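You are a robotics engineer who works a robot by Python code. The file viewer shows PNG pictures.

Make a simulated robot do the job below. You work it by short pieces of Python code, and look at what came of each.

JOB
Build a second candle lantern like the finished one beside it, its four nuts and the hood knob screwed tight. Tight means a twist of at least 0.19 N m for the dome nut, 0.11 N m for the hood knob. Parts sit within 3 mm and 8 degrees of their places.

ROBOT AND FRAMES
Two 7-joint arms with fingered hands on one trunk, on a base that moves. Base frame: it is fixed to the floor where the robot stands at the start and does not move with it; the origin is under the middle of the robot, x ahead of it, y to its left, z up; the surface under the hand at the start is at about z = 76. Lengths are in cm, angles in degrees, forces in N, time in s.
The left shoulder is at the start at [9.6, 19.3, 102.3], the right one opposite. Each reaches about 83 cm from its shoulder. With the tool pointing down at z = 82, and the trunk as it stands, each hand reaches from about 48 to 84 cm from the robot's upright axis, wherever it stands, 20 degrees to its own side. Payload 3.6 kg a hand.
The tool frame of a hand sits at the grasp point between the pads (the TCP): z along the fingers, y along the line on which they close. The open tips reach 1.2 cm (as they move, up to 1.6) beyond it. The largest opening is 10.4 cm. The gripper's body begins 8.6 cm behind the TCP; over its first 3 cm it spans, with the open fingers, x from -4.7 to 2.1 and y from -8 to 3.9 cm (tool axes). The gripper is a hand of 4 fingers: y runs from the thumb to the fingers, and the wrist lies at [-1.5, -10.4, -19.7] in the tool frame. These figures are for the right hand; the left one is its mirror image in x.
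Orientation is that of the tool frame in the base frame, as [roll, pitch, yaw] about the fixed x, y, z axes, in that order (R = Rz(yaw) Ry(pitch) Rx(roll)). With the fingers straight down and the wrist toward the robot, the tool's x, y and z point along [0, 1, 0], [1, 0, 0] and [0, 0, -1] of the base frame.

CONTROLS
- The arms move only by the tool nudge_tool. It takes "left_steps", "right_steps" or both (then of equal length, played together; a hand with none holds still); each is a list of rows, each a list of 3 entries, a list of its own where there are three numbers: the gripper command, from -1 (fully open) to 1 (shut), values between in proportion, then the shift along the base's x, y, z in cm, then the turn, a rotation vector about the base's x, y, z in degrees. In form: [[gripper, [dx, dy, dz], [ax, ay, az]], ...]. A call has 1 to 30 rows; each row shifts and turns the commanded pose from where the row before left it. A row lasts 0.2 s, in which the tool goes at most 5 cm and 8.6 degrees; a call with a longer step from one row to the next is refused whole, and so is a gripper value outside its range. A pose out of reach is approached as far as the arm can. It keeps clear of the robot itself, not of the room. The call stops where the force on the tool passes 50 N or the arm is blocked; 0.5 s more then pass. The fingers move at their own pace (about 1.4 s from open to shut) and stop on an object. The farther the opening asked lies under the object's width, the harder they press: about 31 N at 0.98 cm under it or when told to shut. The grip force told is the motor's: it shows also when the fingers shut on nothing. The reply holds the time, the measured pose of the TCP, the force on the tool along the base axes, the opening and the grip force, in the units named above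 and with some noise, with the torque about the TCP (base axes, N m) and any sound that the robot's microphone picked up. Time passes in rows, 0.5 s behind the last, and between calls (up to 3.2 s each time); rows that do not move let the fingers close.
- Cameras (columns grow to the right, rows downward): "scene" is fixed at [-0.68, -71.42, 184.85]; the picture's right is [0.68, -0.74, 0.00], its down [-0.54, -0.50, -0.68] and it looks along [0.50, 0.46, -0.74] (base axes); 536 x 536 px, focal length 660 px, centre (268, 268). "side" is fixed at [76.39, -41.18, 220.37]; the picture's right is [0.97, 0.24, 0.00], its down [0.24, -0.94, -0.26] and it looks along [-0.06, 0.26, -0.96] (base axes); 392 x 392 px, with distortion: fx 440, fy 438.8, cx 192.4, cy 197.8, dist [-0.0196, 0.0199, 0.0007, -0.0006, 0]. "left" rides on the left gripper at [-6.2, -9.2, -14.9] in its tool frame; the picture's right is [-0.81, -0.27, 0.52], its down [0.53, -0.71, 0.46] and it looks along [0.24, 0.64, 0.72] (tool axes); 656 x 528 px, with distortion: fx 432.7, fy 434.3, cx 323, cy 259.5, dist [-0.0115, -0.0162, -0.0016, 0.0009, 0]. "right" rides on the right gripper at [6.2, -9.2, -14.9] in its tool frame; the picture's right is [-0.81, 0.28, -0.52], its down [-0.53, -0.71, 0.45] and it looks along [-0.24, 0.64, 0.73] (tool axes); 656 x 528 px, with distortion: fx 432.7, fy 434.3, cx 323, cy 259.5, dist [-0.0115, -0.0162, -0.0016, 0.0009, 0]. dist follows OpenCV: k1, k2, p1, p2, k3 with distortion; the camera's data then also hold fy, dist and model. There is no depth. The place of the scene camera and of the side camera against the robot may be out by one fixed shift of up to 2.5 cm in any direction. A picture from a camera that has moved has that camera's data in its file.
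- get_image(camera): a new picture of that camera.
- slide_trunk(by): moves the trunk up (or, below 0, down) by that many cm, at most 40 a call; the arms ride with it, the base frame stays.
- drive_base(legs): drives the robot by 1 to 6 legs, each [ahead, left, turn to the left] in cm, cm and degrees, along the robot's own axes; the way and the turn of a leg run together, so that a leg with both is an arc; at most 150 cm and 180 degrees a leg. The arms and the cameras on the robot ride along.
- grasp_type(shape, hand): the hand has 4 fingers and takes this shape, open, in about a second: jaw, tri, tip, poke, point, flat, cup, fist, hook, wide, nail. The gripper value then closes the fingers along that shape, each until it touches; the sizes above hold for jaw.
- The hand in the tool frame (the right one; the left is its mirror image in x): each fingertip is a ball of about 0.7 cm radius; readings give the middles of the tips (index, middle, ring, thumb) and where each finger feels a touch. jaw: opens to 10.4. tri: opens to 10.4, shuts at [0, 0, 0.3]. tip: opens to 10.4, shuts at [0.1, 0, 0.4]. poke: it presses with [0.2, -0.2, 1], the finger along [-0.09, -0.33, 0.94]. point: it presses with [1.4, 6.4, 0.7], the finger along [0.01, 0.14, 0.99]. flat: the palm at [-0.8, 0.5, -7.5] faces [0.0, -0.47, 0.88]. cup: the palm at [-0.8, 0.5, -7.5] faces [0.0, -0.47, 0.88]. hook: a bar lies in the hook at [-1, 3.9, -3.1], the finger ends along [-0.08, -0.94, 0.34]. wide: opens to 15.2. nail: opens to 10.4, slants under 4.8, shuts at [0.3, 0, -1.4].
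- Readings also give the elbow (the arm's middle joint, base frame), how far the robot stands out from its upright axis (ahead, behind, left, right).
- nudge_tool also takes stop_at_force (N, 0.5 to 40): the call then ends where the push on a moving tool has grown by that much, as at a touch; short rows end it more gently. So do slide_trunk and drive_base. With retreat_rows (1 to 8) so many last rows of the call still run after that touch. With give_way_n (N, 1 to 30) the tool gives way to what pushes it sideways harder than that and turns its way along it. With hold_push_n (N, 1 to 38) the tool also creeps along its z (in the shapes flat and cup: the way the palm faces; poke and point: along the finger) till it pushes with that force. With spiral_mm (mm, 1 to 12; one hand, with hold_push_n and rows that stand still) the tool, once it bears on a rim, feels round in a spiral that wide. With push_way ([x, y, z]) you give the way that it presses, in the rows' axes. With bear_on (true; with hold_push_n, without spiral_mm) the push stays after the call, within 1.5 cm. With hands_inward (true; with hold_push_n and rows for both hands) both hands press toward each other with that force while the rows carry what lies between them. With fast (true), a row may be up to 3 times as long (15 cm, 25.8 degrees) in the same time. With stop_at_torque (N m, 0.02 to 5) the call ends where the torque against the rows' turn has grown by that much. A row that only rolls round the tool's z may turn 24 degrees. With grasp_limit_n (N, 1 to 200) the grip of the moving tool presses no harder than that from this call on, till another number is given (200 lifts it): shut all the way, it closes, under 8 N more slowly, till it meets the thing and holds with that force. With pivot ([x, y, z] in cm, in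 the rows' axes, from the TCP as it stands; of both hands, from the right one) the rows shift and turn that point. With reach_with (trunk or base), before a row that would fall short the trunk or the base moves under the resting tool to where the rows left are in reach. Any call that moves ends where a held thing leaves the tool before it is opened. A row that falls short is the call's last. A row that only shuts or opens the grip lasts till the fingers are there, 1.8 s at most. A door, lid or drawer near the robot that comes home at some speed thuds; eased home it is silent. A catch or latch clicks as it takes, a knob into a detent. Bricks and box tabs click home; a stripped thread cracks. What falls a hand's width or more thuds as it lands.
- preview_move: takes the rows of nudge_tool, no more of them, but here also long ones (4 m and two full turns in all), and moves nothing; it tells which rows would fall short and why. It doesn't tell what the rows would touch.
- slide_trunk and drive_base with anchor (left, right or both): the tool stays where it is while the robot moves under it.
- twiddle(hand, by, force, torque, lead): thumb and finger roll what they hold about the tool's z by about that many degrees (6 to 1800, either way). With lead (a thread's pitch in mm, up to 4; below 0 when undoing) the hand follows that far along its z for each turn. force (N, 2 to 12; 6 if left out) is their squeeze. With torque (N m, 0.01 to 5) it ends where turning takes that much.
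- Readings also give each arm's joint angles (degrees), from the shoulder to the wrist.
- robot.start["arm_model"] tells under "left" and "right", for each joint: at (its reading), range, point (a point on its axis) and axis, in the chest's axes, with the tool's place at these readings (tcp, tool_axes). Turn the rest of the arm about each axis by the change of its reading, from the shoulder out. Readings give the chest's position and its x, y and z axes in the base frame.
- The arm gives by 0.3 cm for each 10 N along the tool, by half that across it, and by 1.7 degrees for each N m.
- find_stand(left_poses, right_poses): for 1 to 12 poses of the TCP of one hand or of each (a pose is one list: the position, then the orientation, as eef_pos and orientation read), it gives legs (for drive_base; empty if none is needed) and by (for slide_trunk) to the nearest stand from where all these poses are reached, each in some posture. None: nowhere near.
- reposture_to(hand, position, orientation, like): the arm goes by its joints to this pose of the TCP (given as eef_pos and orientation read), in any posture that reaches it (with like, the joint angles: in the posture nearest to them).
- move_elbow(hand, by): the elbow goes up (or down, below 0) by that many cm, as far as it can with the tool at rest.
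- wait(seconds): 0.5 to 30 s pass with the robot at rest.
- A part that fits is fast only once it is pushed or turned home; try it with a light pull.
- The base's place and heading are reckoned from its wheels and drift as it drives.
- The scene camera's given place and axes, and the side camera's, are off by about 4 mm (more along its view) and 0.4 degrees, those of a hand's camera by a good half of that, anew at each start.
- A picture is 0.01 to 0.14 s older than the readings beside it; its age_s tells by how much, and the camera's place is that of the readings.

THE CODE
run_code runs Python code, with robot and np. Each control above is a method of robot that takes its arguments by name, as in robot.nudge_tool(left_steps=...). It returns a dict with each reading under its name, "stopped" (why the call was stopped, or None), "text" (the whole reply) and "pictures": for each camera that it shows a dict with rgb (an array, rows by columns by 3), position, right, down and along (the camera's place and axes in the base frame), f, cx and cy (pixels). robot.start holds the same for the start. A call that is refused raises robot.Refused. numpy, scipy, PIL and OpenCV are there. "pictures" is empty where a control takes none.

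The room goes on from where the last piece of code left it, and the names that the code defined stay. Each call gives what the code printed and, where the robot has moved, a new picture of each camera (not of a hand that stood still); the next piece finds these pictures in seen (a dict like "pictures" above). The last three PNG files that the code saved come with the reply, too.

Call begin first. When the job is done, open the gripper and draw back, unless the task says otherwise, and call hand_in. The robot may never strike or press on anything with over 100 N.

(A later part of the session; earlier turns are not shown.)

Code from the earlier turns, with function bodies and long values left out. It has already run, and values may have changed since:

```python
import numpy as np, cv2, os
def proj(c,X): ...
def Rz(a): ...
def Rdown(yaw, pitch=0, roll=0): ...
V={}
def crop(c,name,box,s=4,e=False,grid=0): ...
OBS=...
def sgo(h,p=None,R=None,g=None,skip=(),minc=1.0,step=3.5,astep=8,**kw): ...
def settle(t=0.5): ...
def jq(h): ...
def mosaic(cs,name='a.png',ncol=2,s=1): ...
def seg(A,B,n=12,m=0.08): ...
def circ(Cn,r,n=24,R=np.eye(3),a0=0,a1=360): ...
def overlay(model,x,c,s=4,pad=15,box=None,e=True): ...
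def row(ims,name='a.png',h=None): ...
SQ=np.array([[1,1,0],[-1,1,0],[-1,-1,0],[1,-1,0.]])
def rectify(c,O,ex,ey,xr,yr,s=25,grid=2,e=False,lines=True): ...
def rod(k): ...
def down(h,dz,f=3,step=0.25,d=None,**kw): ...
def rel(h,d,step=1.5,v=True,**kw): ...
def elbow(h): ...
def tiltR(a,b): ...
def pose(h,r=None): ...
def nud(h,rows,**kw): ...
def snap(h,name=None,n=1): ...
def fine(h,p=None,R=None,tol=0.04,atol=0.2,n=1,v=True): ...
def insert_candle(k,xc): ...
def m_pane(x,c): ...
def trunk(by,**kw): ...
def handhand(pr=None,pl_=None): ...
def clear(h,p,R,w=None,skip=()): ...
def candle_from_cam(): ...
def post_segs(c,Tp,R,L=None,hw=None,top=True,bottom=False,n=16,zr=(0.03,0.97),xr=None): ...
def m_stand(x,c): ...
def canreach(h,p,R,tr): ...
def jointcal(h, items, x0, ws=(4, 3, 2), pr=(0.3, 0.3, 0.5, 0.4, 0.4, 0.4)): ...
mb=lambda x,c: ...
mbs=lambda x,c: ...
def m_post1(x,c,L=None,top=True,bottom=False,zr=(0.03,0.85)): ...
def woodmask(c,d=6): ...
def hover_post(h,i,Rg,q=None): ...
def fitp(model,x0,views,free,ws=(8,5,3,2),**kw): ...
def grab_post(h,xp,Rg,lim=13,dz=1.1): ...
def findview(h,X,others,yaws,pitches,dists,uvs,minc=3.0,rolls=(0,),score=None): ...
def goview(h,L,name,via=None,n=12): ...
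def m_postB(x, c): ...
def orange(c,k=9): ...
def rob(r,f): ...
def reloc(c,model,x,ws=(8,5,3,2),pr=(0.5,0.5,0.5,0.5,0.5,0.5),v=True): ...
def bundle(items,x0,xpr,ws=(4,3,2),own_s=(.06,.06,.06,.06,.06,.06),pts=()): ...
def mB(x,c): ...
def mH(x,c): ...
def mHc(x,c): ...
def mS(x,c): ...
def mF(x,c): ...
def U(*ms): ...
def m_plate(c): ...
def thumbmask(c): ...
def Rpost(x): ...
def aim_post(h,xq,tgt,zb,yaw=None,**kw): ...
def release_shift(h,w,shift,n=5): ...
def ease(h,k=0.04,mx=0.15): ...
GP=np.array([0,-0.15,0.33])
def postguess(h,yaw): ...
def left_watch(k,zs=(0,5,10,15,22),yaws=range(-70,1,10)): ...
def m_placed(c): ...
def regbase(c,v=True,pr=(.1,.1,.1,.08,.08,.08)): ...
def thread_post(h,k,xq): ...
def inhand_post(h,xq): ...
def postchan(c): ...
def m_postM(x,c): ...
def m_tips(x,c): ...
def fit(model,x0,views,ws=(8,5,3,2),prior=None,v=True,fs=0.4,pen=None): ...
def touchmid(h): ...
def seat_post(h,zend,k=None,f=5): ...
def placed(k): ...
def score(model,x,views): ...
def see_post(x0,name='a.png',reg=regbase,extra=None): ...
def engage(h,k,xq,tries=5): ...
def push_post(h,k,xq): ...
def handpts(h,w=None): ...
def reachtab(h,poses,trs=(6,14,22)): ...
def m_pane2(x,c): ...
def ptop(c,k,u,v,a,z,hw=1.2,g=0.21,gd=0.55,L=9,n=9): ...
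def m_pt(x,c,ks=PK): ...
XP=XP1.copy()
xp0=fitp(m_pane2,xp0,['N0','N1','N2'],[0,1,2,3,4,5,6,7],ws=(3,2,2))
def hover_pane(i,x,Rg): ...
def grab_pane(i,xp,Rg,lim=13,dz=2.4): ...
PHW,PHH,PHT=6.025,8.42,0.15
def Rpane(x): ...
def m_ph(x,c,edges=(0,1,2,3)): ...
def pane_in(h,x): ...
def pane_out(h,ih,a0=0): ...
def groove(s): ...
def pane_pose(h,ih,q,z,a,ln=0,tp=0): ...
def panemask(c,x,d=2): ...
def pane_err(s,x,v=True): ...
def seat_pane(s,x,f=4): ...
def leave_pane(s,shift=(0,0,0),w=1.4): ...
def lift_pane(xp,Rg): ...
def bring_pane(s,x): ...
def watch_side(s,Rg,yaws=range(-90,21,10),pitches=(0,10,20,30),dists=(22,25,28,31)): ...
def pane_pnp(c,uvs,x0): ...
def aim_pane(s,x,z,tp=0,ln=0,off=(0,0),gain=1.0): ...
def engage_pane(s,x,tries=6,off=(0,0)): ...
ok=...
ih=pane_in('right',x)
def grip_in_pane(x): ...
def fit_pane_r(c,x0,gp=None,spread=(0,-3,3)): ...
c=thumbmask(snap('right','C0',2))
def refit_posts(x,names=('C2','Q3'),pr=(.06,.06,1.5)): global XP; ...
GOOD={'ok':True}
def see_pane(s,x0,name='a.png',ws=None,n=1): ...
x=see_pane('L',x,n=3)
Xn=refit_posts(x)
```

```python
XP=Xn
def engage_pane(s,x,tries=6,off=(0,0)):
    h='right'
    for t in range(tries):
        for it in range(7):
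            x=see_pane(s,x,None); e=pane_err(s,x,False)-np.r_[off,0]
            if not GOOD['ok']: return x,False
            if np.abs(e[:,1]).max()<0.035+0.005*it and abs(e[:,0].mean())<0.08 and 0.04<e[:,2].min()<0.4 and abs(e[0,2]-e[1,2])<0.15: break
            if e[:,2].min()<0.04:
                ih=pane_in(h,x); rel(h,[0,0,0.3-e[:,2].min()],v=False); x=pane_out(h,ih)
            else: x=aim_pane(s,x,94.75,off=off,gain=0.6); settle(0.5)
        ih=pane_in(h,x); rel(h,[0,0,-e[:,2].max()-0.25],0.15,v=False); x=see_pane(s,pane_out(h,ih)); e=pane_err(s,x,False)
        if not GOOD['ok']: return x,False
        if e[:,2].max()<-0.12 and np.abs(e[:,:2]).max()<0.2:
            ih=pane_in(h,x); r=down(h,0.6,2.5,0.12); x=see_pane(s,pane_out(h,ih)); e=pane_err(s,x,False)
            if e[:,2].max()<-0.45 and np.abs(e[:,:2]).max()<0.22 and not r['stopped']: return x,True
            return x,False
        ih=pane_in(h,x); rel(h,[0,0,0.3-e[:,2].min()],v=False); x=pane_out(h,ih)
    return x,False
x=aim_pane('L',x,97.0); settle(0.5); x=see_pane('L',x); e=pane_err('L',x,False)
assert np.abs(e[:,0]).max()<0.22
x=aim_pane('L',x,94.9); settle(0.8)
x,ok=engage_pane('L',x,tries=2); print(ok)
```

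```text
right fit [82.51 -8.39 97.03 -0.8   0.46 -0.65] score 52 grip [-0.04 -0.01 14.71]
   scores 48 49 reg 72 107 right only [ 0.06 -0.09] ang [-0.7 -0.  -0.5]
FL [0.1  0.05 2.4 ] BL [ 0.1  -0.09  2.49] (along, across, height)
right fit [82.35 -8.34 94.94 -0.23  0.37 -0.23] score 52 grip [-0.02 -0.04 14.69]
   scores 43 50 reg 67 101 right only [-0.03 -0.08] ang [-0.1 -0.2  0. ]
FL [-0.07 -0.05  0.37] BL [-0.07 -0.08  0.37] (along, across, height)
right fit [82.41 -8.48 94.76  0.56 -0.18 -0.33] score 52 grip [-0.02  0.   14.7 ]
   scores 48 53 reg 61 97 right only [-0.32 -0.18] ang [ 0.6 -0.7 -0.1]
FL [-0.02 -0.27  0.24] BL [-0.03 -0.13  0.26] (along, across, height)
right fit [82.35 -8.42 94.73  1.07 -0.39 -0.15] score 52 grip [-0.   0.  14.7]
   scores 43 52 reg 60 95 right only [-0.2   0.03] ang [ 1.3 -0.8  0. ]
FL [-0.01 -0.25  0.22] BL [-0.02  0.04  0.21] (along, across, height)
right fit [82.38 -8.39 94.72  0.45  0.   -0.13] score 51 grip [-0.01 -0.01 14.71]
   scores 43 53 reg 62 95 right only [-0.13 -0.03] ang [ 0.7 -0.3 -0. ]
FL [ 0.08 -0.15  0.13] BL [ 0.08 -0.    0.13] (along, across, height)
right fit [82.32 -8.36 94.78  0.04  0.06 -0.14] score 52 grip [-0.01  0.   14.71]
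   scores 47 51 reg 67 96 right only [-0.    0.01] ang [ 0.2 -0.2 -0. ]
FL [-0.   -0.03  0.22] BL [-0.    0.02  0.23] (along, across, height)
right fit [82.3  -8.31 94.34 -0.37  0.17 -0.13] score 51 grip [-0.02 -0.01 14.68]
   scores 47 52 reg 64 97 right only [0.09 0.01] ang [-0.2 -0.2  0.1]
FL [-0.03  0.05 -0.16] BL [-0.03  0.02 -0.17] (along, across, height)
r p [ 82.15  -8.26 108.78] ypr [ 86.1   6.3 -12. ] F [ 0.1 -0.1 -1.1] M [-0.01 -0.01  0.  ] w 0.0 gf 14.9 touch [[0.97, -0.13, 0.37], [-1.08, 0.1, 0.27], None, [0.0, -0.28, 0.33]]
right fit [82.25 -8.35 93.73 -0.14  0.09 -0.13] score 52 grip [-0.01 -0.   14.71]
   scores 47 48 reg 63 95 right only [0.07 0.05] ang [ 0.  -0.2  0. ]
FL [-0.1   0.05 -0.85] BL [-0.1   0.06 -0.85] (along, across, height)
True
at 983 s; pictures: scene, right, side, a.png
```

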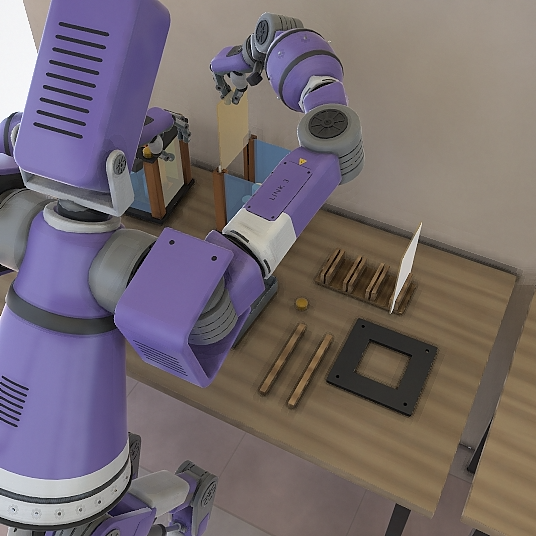

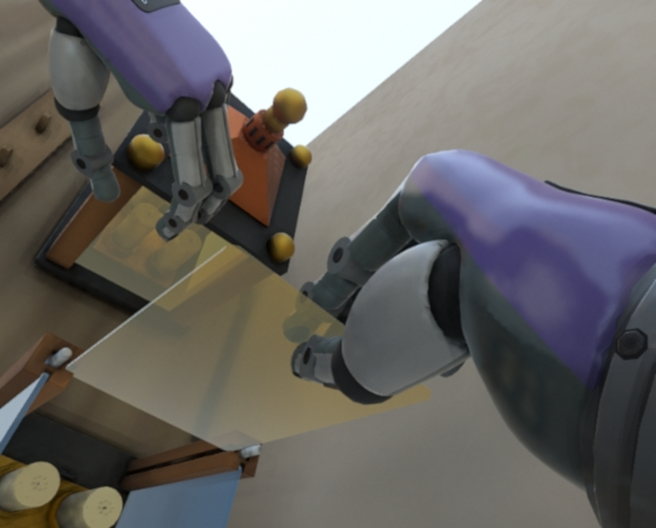

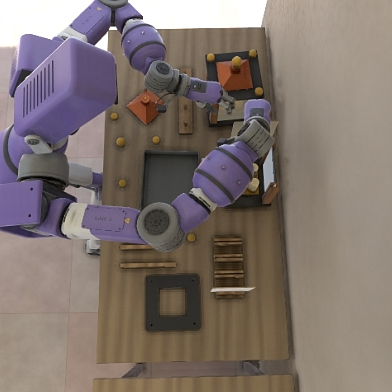

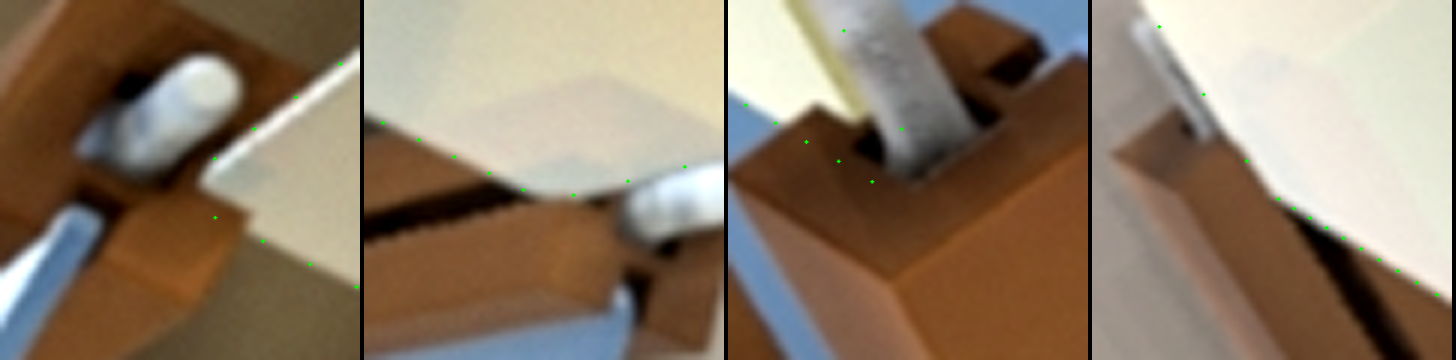

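```python
p,R=pose('right'); print([clear('right',p-[0,0,d],R) for d in(5,10,16)])
ok,zend=seat_pane('L',x); print(ok,clear('right',*pose('right')))
if ok:
    leave_pane('L',w=1.8)
    Rg=Rdown(90,0,-8)
    sgo('right',[78,-35,103],Rg)
    xp=hover_pane(3,np.r_[75.6,-51.55,xp0[2:]],Rg); print(jq('right'))
```

```text
[(5.8, 'hand'), (4.6, 'hand'), (3.6, 'BL')]
zend 92.5878225545583
r p [ 82.17  -8.24 106.8 ] ypr [ 86.1   6.3 -12.1] F [ 0.9 -0.1 -1.3] M [-0.04 -0.01  0.02] w 0.0 gf 15.2 touch [[0.89, -0.18, 0.41], [-0.97, 0.11, 0.24], None, [-0.06, -0.3, 0.27]]
r p [ 82.18  -8.24 102.31] ypr [ 86.1   6.3 -12.1] F [ 0.7  0.5 -2.1] M [-0.02 -0.   -0.03] w 0.0 gf 15.0 touch [[1.05, -0.23, 0.4], [-0.9, 0.16, 0.27], None, [0.09, -0.41, 0.31]]
r p [82.2  -8.25 97.81] ypr [ 86.    6.3 -12.1] F [ 1.8  1.2 -1. ] M [ 0.01 -0.01 -0.08] w 0.0 gf 15.1 touch [[1.19, -0.2, 0.25], [-0.93, -0.03, 0.32], None, [0.04, -0.46, 0.3]]
r p [82.18 -8.26 93.62] ypr [ 86.1   6.3 -12.1] F [-0.6  0.6 -1.2] M [ 0.01 -0.02  0.03] w 0.0 gf 14.6 touch [[0.88, -0.12, 0.24], [-1.06, 0.16, 0.3], None, [0.04, -0.34, 0.31]]
   >> stopped in row 14 (right hand): the force on the tool changed by as much as was asked; 
r p [82.07 -8.16 92.68] ypr [ 86.1   6.3 -12.1] F [-0.4 -0.1 -0.2] M [-0.04  0.01 -0.03] w 0.0 gf 15.6 touch [[0.38, -0.11, 0.35], [-0.83, 0.12, 0.27], None, [-0.01, -0.35, 0.29]]
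foot 77.59217744544169
True (3.7, 'BL')
r p [82.07 -8.16 92.68] ypr [ 86.1   6.3 -12.1] F [0.  0.  0.3] M [ 0.02 -0.01  0.02] w 1.61 gf 0.0 
r p [82.17 -8.19 97.59] ypr [ 86.1   6.3 -12.1] F [-0.2  0.7  0.3] M [ 0.01 -0.01 -0.01] w 1.64 gf 0.0 
r p [ 82.16  -8.17 101.56] ypr [ 86.1   6.3 -12. ] F [ 0.5 -0.4  0.2] M [ 0.01  0.03 -0.04] w 1.64 gf 0.0 
r p [ 78.04 -35.05 102.97] ypr [89.9  0.1 -8. ] F [-0.5  0.2  0.1] M [ 0.03 -0.02  0.03] w 1.64 gf 0.1 
r p [ 75.55 -51.42  98.34] ypr [90. -0. -8.] F [-0.   0.3 -0.6] M [ 0.05 -0.    0.  ] w 1.98 gf 0.0 
fit [ 75.57 -51.5    0.07   0.23] inliers ['45/48'] med 0.19
r p [ 75.57 -51.37  95.77] ypr [90.  -0.1 -7.9] F [-0.  -0.1  0.6] M [ 0.03  0.   -0.01] w 1.98 gf 0.1 
fit [ 75.54 -51.6   -0.06   0.52] inliers ['44/45'] med 0.23
[121.9  60.7 -95.8  62.5 129.8 -80.8 -94.3]
at 1014 s; pictures: scene, right, side, a.png
```

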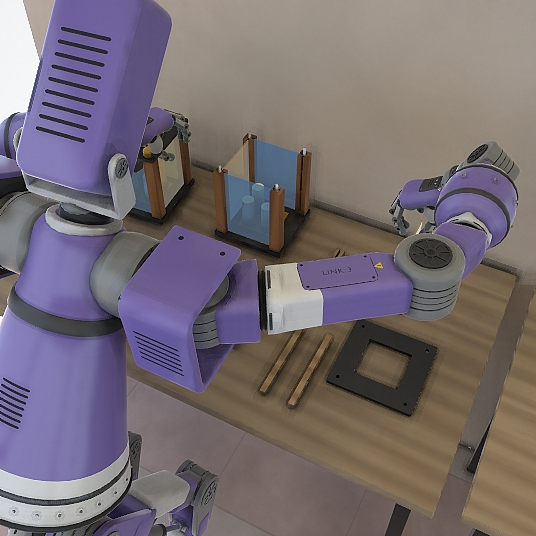

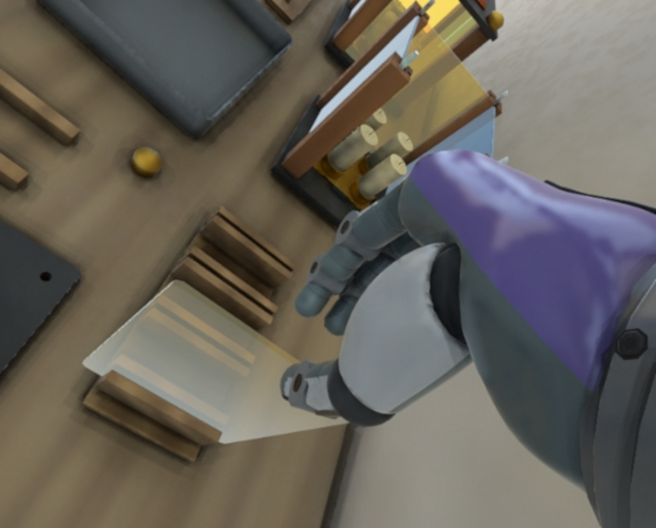

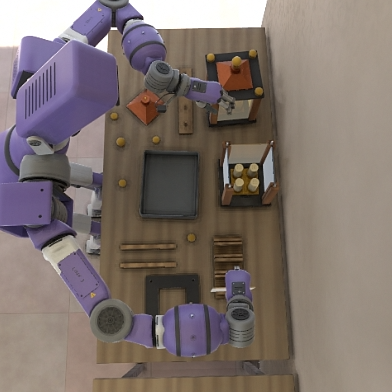

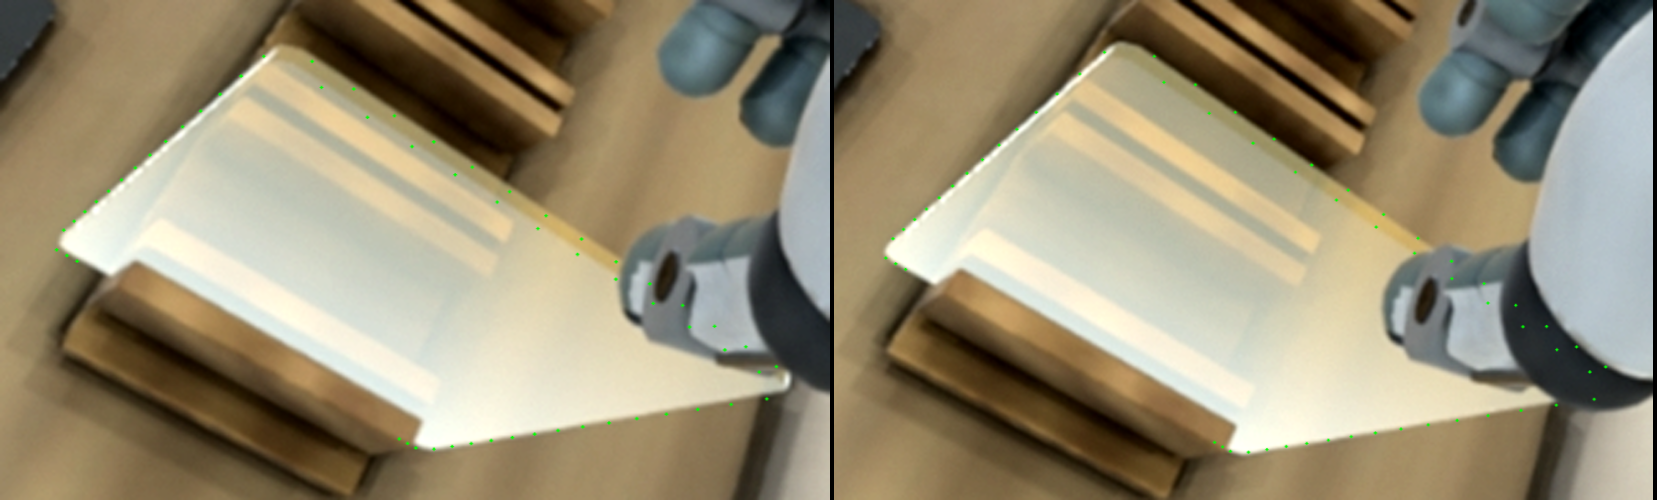

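```python
if grab_pane(3,xp,Rg,lim=15):
    ih=pane_in('right',np.r_[xp[0],xp[1],xp[2]-16.85+4,xp[4],0,0])
    sgo('right',pose('right')[0]+[0,10,6],Rg,step=1.5)
    sgo('right',pose('right')[0]+[3,5,11.2],Rg,step=1.5); settle(0.8); print(jq('right'))
    c=thumbmask(snap('right','C0',2)); x=fit_pane_r(c,pane_out('right',ih))
    row([overlay(m_ph,x,'C0',2,20)],'b.png')
    watch_side('R',Rg,pitches=(0,10,20),dists=(22,25,28))
```

```text
r p [ 75.46 -51.44  91.65] ypr [90.1  0.  -8. ] F [-0.1  0.2 -0.9] M [-0.01 -0.01  0.02] w 1.98 gf 0.0 
r p [ 75.48 -51.42  91.63] ypr [90.1  0.  -8.1] F [-0.5  0.1  0.5] M [ 0.03  0.01 -0.05] w 0.0 gf 15.2 touch [[0.73, 0.16, 0.5], [-0.87, 0.1, 0.3], None, [-0.05, -0.25, 0.27]]
r p [ 75.49 -51.43  95.63] ypr [90.1  0.  -8.1] F [ 0.5 -0.4 -1.7] M [ 0.    0.01 -0.04] w 0.0 gf 15.3 touch [[0.79, -0.09, 0.41], [-0.93, 0.19, 0.28], None, [-0.01, -0.18, 0.3]]
r p [ 75.44 -41.42 101.62] ypr [90.1  0.  -8. ] F [ 0.8 -0.  -2.6] M [ 0.03 -0.01  0.01] w 0.0 gf 14.8 touch [[0.75, 0.04, 0.41], [-1.03, 0.18, 0.22], None, [0.05, -0.15, 0.34]]
r p [ 78.45 -36.43 112.83] ypr [90.  -0.  -7.9] F [ 0.1  0.1 -1.6] M [0.01 0.01 0.  ] w 0.0 gf 14.8 touch [[0.86, -0.04, 0.44], [-1.12, 0.23, 0.25], None, [0.02, -0.21, 0.25]]
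[138.7  44.9 -92.6  64.8 129.5 -85.3 -68.1]
right fit [ 78.49 -37.53  98.18   6.42  -3.98   0.76] score 48 grip [-0.08 -0.05 14.36]
l p [ 80.55 -10.07 100.47] ypr [-40.1  20.    0. ] F [ 0.1  0.8 -0.4] M [ 0.03 -0.02  0.04] w 3.28 gf 0.0 
(-40, 20, 0, 28, (470, 230), 3.3, 4.0) [106.6  45.  -75.6 104.6  61.5 -44.   25.9] [ 51.1   24.81 111.69]
at 1029 s; pictures: scene, right, left, side, b.png
```

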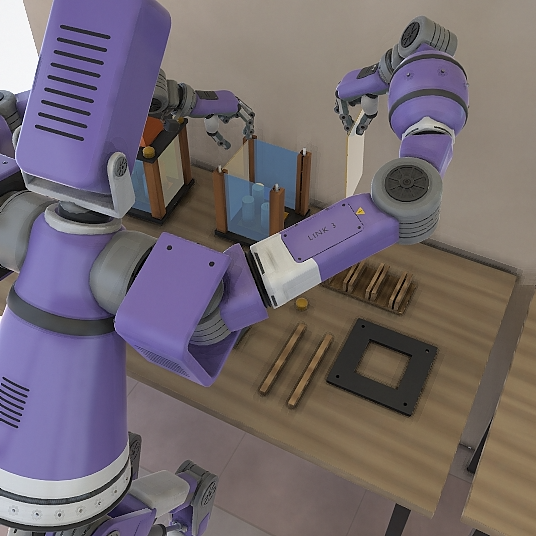

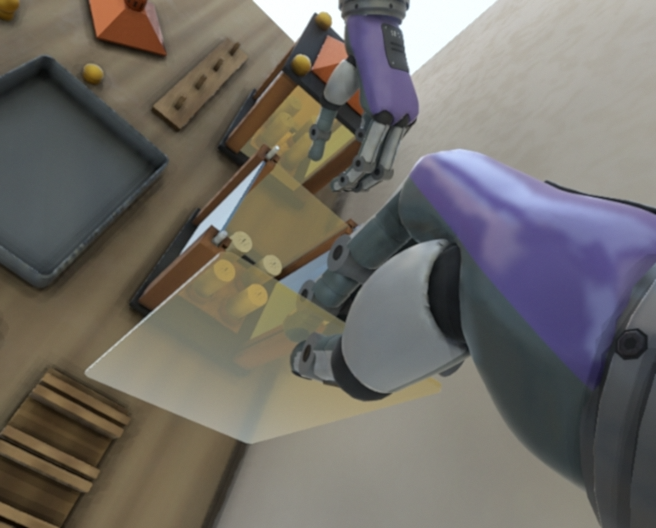

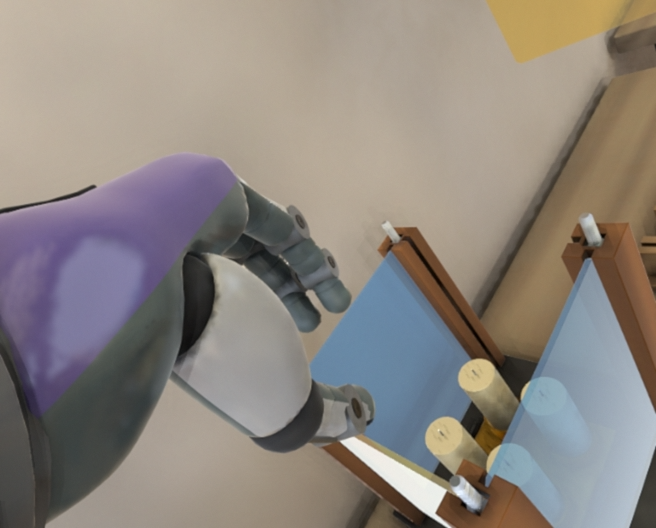

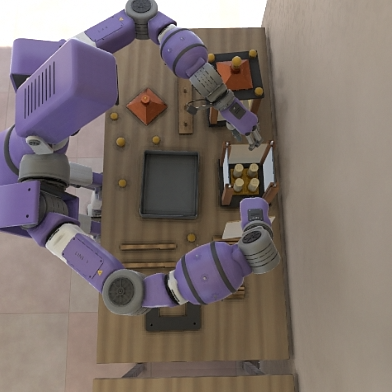

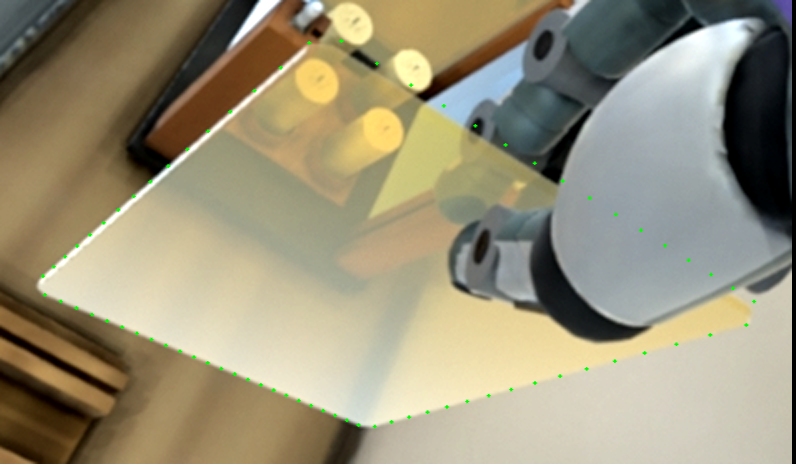

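```python
x=fitp(m_ph,x,['C0'],[0,1,2,3,4,5],ws=(8,5,3,2),prior=[2,2,2,5,5,5]); print(grip_in_pane(x))
ih=pane_in('right',x); q,a,_=groove('R')
sgo('right',*pane_pose('right',ih,q,97.8,a),step=1.5,astep=3); settle(1.0); print(jq('right'),elbow('right'))
x=see_pane('R',pane_out('right',ih),n=3); XP=refit_posts(x)
x=aim_pane('R',x,97.0); settle(0.8); x=see_pane('R',x); e=pane_err('R',x,False)
if np.abs(e[:,0]).max()<0.22 and GOOD['ok']:
    x=aim_pane('R',x,95.0); settle(0.8); x=see_pane('R',x)
mosaic(['C2','Q3'],'b.png')
```

```text
fit [ 78.5  -37.5   98.05   6.35  -3.6    0.59] inliers ['50/50'] med 0.04
[-0.08 -0.03 14.45]
r p [ 82.25 -21.94 112.6 ] ypr [83.4  3.6 -8.1] F [ 0.9  0.1 -1.4] M [ 0.03 -0.01  0.  ] w 0.0 gf 15.7 touch [[0.86, -0.01, 0.43], [-1.01, 0.2, 0.29], None, [0.1, -0.21, 0.29]]
[137.   29.5 -92.6  62.5 127.7 -70.7 -53.5] [ 55.19 -47.06 124.98]
right fit [ 82.36 -22.12  97.79  -0.51  -0.17   0.02] score 51 grip [-0.09  0.   14.48]
   scores 44 47 reg 85 84 right only [-0.15 -0.2 ] ang [-0.5 -0.7  0. ]
FR [ 0.03 -0.13  3.24] BR [ 0.03 -0.18  3.24] (along, across, height)
[[ 0.02 -0.01 -0.8 ]
 [ 0.01 -0.05 -0.36]
 [-0.   -0.05 -1.1 ]
 [-0.01  0.03  0.74]]
right fit [ 82.3  -21.99  96.97  -0.13   0.42  -0.06] score 51 grip [-0.07 -0.   14.5 ]
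   scores 46 47 reg 91 103 right only [-0.09 -0.14] ang [-0.2 -0.2  0. ]
FR [-0.07 -0.08  2.43] BR [-0.07 -0.15  2.43] (along, across, height)
right fit [ 82.44 -21.89  95.04   0.44   0.58  -0.24] score 48 grip [-0.07  0.   14.51]
   scores 42 48 reg 87 92 right only [0.04 0.11] ang [ 0.4  0.  -0.1]
FR [-0.02  0.06  0.44] BR [-0.02  0.12  0.47] (along, across, height)
at 1036 s; pictures: scene, right, side, a.png, b.png
```

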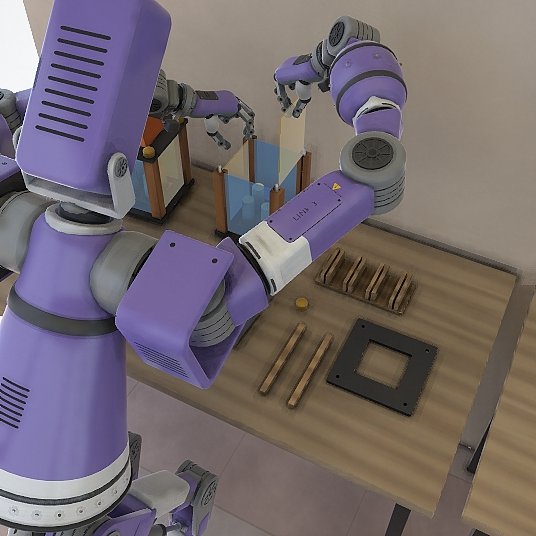

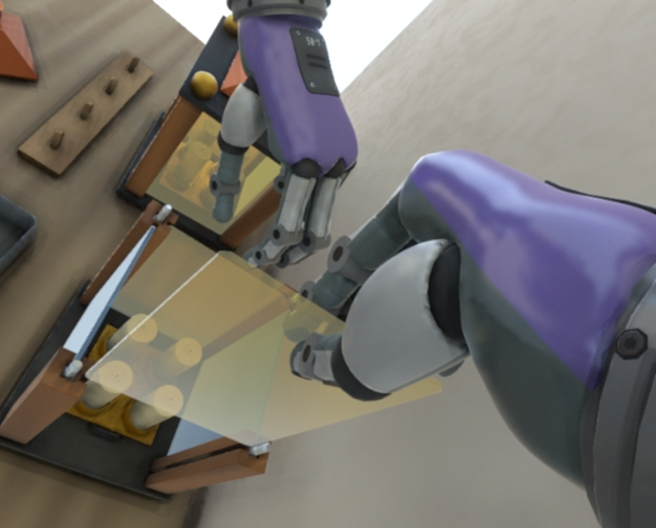

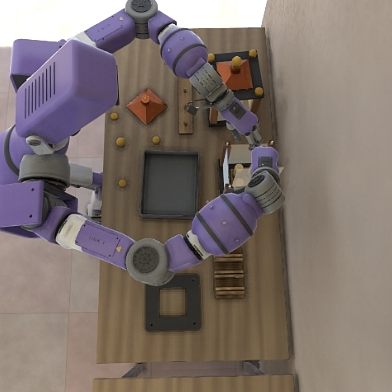

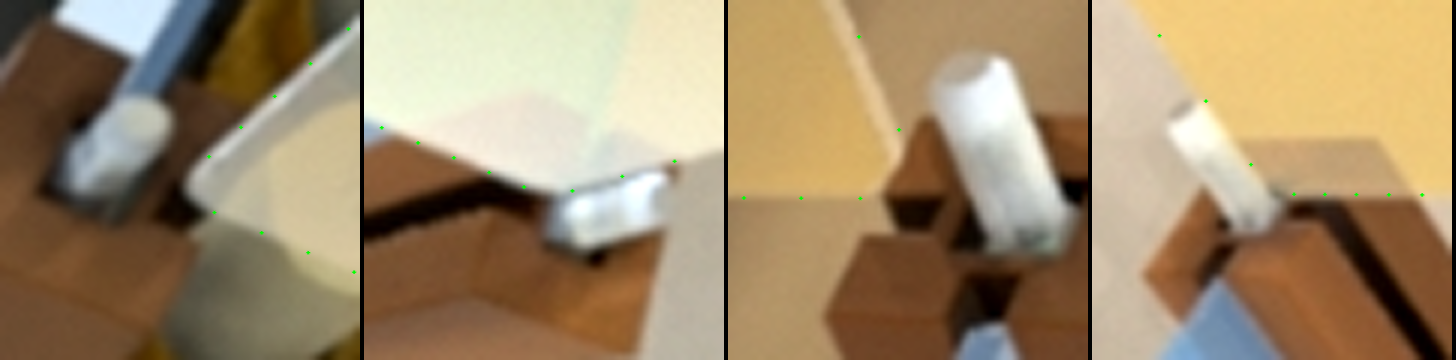

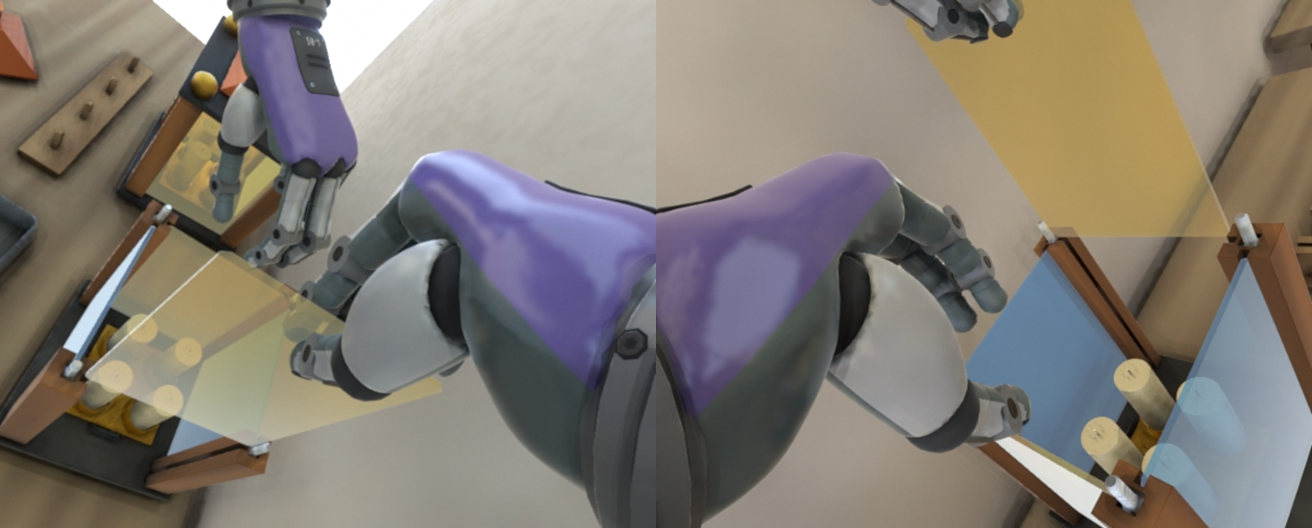

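```python
x,ok=engage_pane('R',x,tries=3); print(ok)
if ok:
    sgo('left',pose('left')[0]+[-4,6,3],pose('left')[1])
    p,R=pose('right'); print([clear('right',p-[0,0,d],R) for d in(5,10,16)])
    ok,zend=seat_pane('R',x); print(ok,clear('right',*pose('right')))
```

```text
right fit [ 82.44 -21.89  95.04   0.44   0.57  -0.24] score 47 grip [-0.07 -0.   14.51]
   scores 42 49 reg 86 93 right only [0.04 0.11] ang [ 0.4  0.  -0.1]
FR [-0.02  0.07  0.44] BR [-0.02  0.12  0.46] (along, across, height)
right fit [ 82.42 -21.86  94.83   0.16   0.6   -0.17] score 48 grip [-0.05 -0.04 14.49]
   scores 46 50 reg 71 91 right only [0.08 0.09] ang [-0.   0.2 -0. ]
FR [0.   0.11 0.27] BR [0.   0.09 0.28] (along, across, height)
right fit [ 82.41 -21.92  94.76   0.2    0.7   -0.18] score 47 grip [-0.04 -0.   14.5 ]
   scores 44 49 reg 68 91 right only [-0.02 -0.01] ang [ 0.   0.3 -0.1]
FR [0.07 0.02 0.1 ] BR [0.07 0.01 0.12] (along, across, height)
right fit [ 82.46 -21.94  94.39   0.16   0.74  -0.2 ] score 49 grip [-0.1  -0.   14.49]
   scores 43 50 reg 72 88 right only [0.01 0.01] ang [-0.1  0.2 -0.1]
FR [ 0.09  0.05 -0.26] BR [ 0.09  0.02 -0.24] (along, across, height)
r p [ 82.28 -21.99 108.58] ypr [84.1  4.6 -7.8] F [ 0.7  0.2 -1.4] M [ 0.01 -0.   -0.01] w 0.0 gf 15.0 touch [[0.79, 0.03, 0.44], [-0.86, 0.21, 0.4], None, [0.11, -0.25, 0.31]]
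right fit [ 82.3  -21.94  93.75   0.49   0.43   0.18] score 49 grip [-0.03 -0.07 14.5 ]
   scores 49 47 reg 68 84 right only [-0.04  0.03] ang [0.4 0.1 0.2]
FR [-0.07  0.   -0.89] BR [-0.07  0.06 -0.94] (along, across, height)
True
l p [ 76.52  -4.04 103.45] ypr [-40.1  20.   -0. ] F [ 0.6 -1.1  0.3] M [-0.01  0.01 -0.03] w 3.28 gf 0.0 
[(7.7, 'FR'), (5.0, 'BR'), (3.1, 'postBR')]
zend 92.46426706418455
r p [ 82.27 -22.02 106.59] ypr [84.1  4.6 -7.8] F [-0.3  0.4 -0.7] M [-0.01  0.   -0.03] w 0.0 gf 14.9 touch [[0.88, 0.03, 0.38], [-0.79, 0.12, 0.26], None, [0.06, -0.22, 0.27]]
r p [ 82.25 -22.03 102.14] ypr [84.1  4.6 -7.7] F [-0.1 -0.2 -1. ] M [ 0.01 -0.02 -0.03] w 0.0 gf 15.0 touch [[0.91, -0.01, 0.33], [-0.79, 0.17, 0.37], None, [0.12, -0.25, 0.3]]
r p [ 82.24 -22.04  97.69] ypr [84.1  4.7 -7.7] F [ 0.  -0.3 -1.4] M [-0.03  0.01  0.01] w 0.0 gf 14.5 touch [[0.85, 0.04, 0.42], [-0.77, 0.23, 0.27], None, [0.1, -0.13, 0.28]]
r p [ 82.25 -22.02  93.42] ypr [84.   4.7 -7.7] F [ 0.8 -0.3 -0.9] M [ 0.01  0.02 -0.02] w 0.0 gf 15.4 touch [[0.8, -0.04, 0.36], [-0.89, 0.28, 0.3], None, [0.11, -0.23, 0.31]]
   >> stopped in row 13 (right hand): the force on the tool changed by as much as was asked; 
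r p [ 82.24 -21.88  92.44] ypr [84.   4.7 -7.7] F [-0.6  0.4  0.9] M [ 0.01  0.04 -0.01] w 0.0 gf 15.5 touch [[0.82, 0.07, 0.43], [-0.94, 0.21, 0.44], None, [-0.02, -0.19, 0.37]]
foot 77.47573293581543
True (3.0, 'postBR')
at 1059 s; pictures: scene, right, left, side, a.png
```

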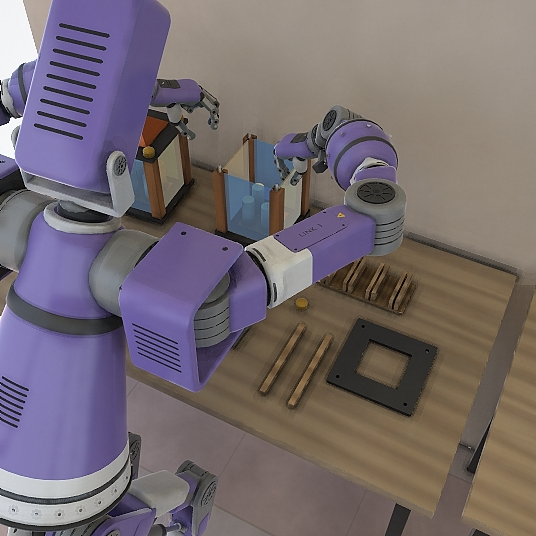

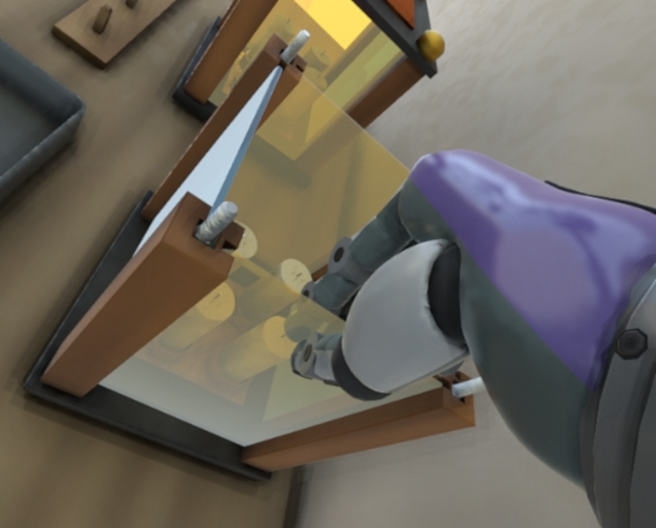

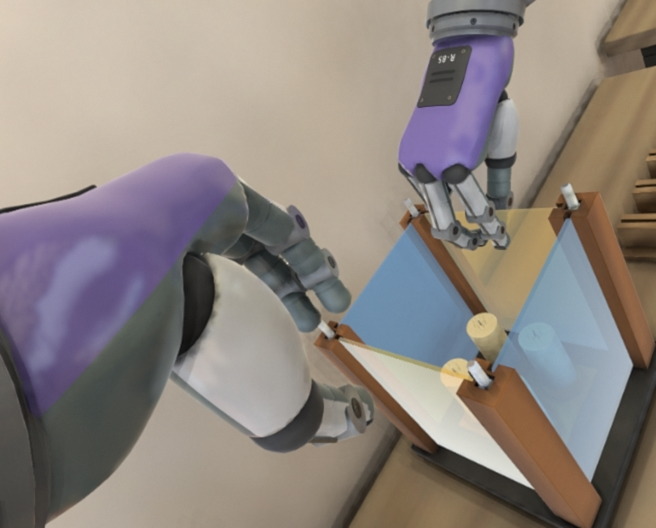

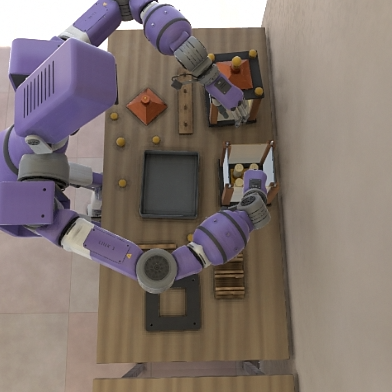

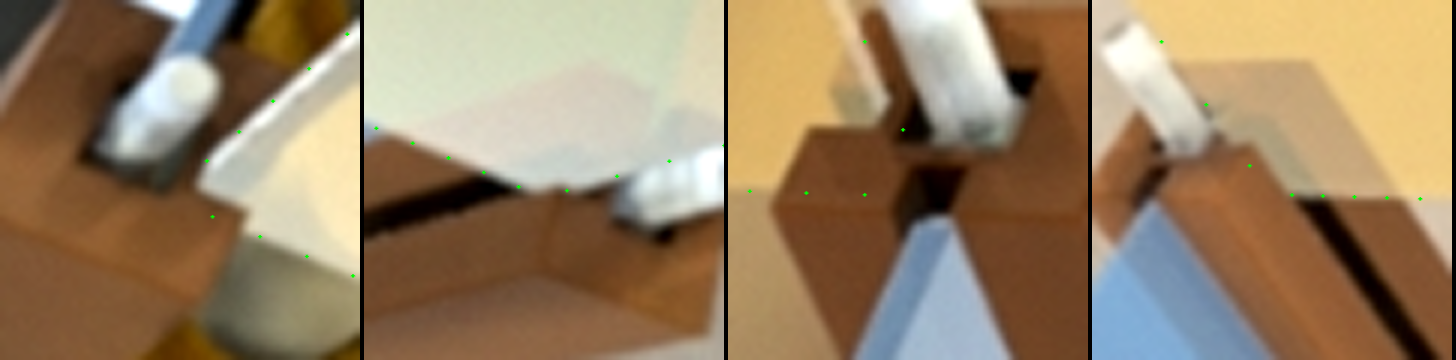

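```python
leave_pane('R',w=1.8)
sgo('right',[84,-24,104],Rdown(50,0,0)); settle(); snap('right','W0',3)
sgo('right',[68,-48,100],Rdown(40,0,0)); settle(); snap('right','W1',2)
sgo('right',[64,-62,90],Rdown(40,0,0)); settle(); snap('right','W2',2); print(jq('right'),elbow('right'))
mosaic(['W0','W1'])
```

```text
r p [ 82.24 -21.88  92.44] ypr [84.   4.7 -7.7] F [ 0.1  0.  -0.1] M [ 0.03 -0.02 -0.01] w 1.58 gf 0.0 
r p [ 82.3  -21.93  97.39] ypr [84.   4.7 -7.7] F [-0.2  0.4  0.4] M [0.01 0.01 0.03] w 1.58 gf 0.1 
r p [ 82.3  -21.94 101.4 ] ypr [84.   4.7 -7.7] F [-0.3 -0.2 -1.2] M [0.   0.01 0.01] w 1.58 gf 0.1 
r p [ 83.99 -24.04 103.97] ypr [50.  0. -0.] F [ 0.  -1.   0.6] M [-0.02  0.01  0.  ] w 1.58 gf 0.0 
r p [ 67.92 -48.06  99.98] ypr [40.   0.  -0.1] F [-0.5 -0.1  0.2] M [0.   0.   0.02] w 1.58 gf 0.2 
r p [ 64.   -62.04  90.02] ypr [40.1  0.  -0. ] F [ 0.6  0.6 -0.1] M [ 0.03 -0.01 -0.02] w 1.59 gf 0.1 
[ 133.2   93.4 -115.    89.5  119.6  -54.8  -55.9] [ 29.09 -65.29 115.14]
at 1073 s; pictures: scene, right, side, a.png
```

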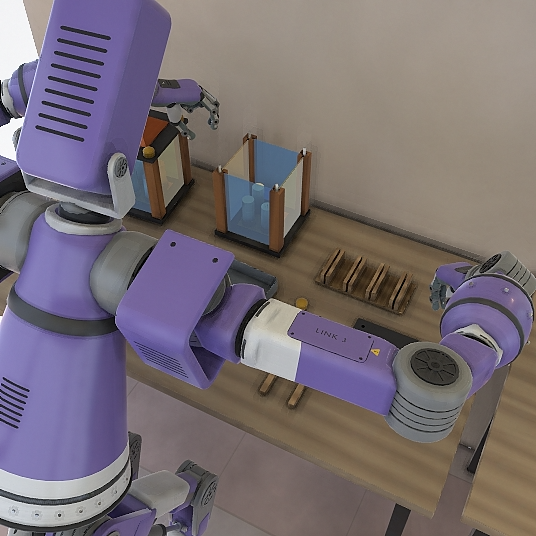

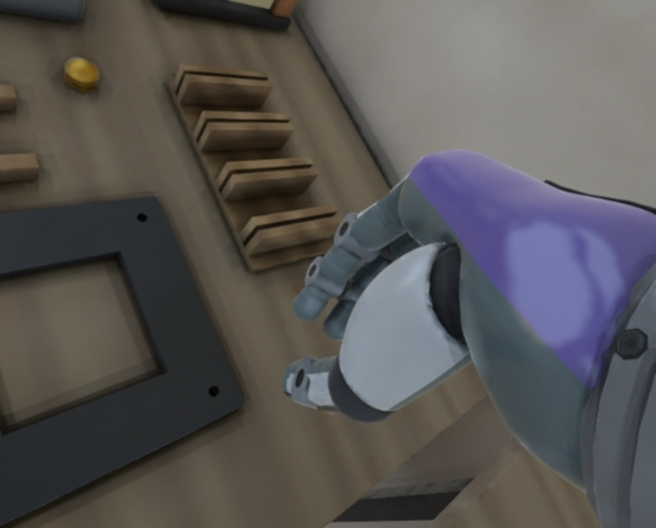

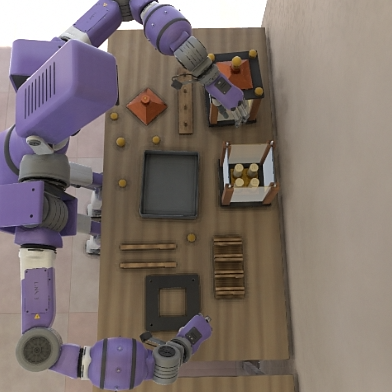

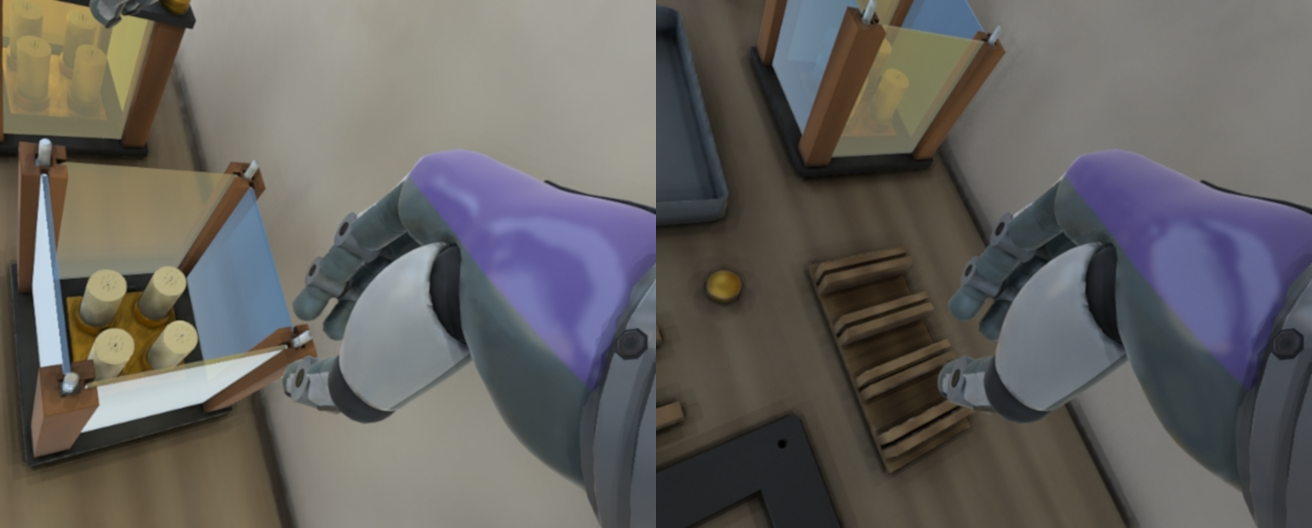

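```python
OBS['rack']=(69.8,81.6,-54.5,-33,76,79.5); OBS['sticks']=(41,59.5,-44.2,-36.3,76,78); OBS['tray']=(46.5,67.5,-27.5,-2.5,76,79.5)
print([canreach('right',[57.45,-60.96,76.4],Rdown(90),tr) for tr in(0,6,10,14)])
sgo('right',[61,-60,92],Rdown(75,0,0)); settle(); snap('right','W3',2); print(jq('right'),elbow('right'))
sgo('right',[61,-60,84],Rdown(80,0,0)); settle(); snap('right','W4',2); print(jq('right'),elbow('right'))
mosaic(['W3','W4'])
```

```text
[1, 1, 1, 1]
r p [ 61.01 -59.98  92.04] ypr [75.   0.1 -0.1] F [-0.  -1.1  0.5] M [0.03 0.02 0.01] w 1.59 gf 0.0 
[ 131.8   88.3 -111.4   83.5  128.9  -77.1  -86.9] [ 31.68 -65.29 115.69]
r p [ 60.98 -59.95  84.01] ypr [80.   0.1  0. ] F [0.3 0.6 0.2] M [ 0.01 -0.   -0.01] w 1.59 gf 0.1 
[ 119.8   82.1 -115.3   76.7  136.1  -69.4 -102. ] [ 34.65 -64.52 114.88]
at 1076 s; pictures: scene, right, side, a.png
```

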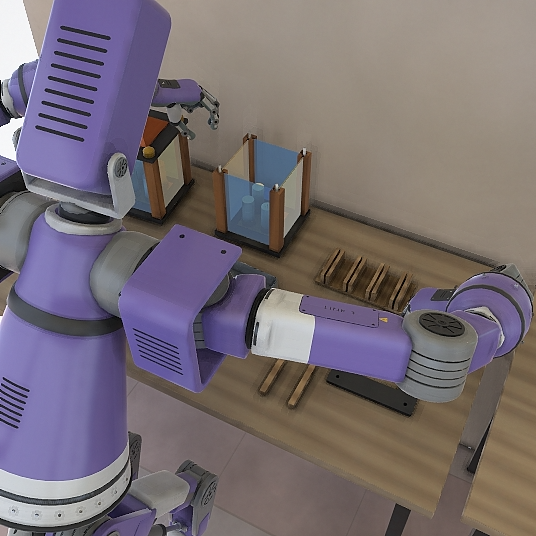

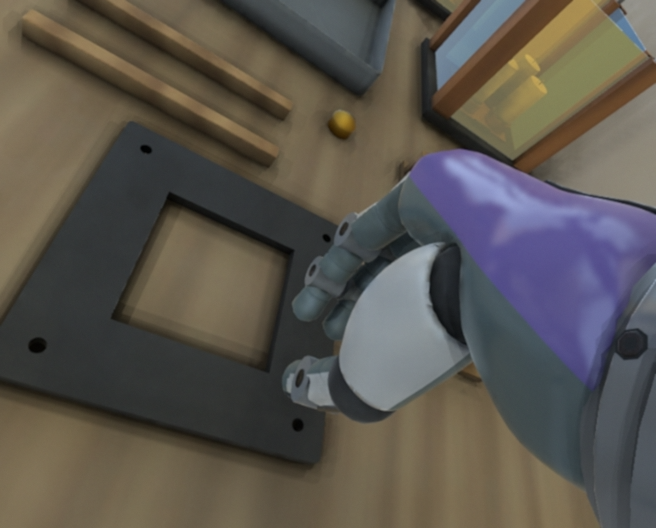

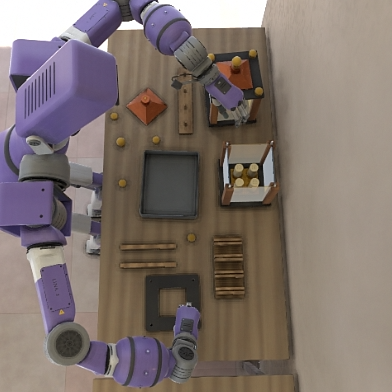

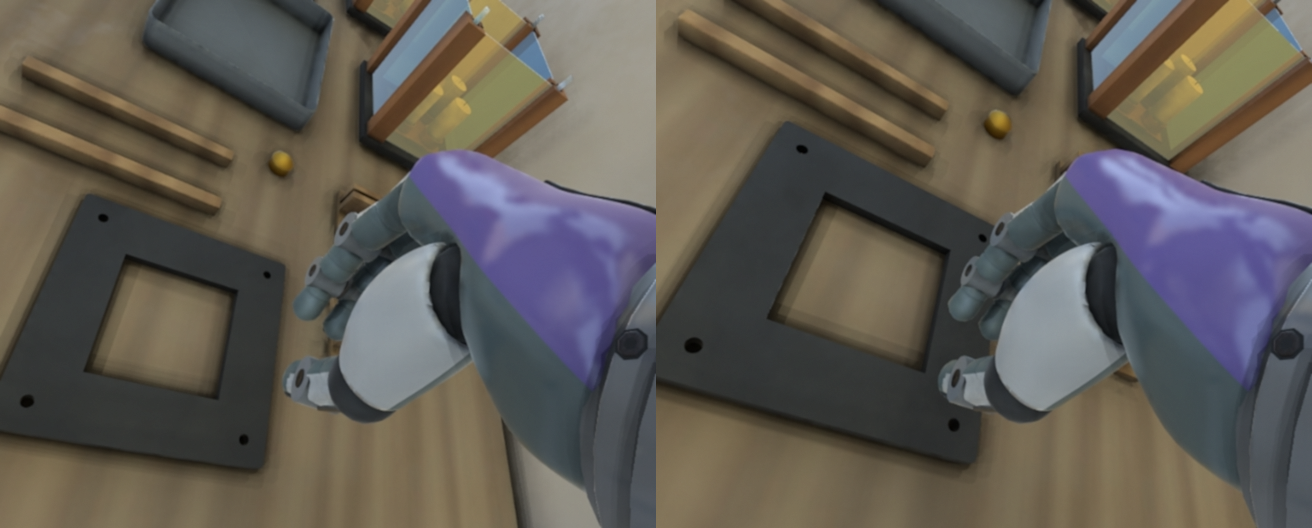

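```python
def Rfr(x): return tiltR(x[4],x[5])@Rz(x[3])
def m_fr(x,c,holes=True):
    W,w,t,r,d=x[6:11]; R=Rfr(x); C=np.array(x[:3]); xr=c.get('xref',x); Rr=Rfr(xr); cl=Rr.T@(np.array(c['position'])-np.array(xr[:3])); out=[]
    for i in range(4):
        A,B=SQ[i],SQ[(i+1)%4]; n=(A+B)/2
        z=-t if cl@n>8.5 else 0; out.append((seg(C+R@(A*W+[0,0,z]),C+R@(B*W+[0,0,z]),16,0.06),'edge','rgb'))
        z=-t if cl@n<4.2 else 0; out.append((seg(C+R@(A*w+[0,0,z]),C+R@(B*w+[0,0,z]),9,0.12),'edge','rgb'))
        if holes: out.append((circ(C+R@A*d,r,10,R),'edge','log'))
    return out
for n in('W2','W3','W4'): thumbmask(V[n])
xf=np.r_[57.45,-54.61,76.78,0.58,0,0,8.5,4.2,0.8,0.33,6.8]
xf=fitp(m_fr,xf,['W2','W3','W4'],[0,1,2,3],ws=(6,4,3))
xf=fitp(m_fr,xf,['W2','W3','W4'],[0,1,2,3,6,7,8,9,10],ws=(3,2,2))
row([overlay(m_fr,xf,'W4',2),overlay(m_fr,xf,'W3',2)],'a.png',h=600)
q=xf[:2]+Rz(xf[3])[:2,:2]@np.array([-6.8,-6.8]); q2=rod('FR')
row([rectify('W4',[0,0,xf[2]],[0,-1,0],[-1,0,0],(-q[1]-1,-q[1]+1),(-q[0]-1,-q[0]+1),s=200,grid=0.5,e=True,lines=False),crop(V['W0'],None,[50,360,95,405],9),crop(V['W0'],None,[25,130,70,175],9)],'b.png')
```

```text
fit [ 57.47 -54.5   76.66   0.6 ] inliers ['48/64', '98/129', '61/94'] med 0.55
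fit [ 57.49 -54.44  76.51   0.61   8.57   4.08   0.22   0.32   6.85] inliers ['66/72', '115/127', '87/104'] med 0.38
at 1076 s; pictures: a.png, b.png
```

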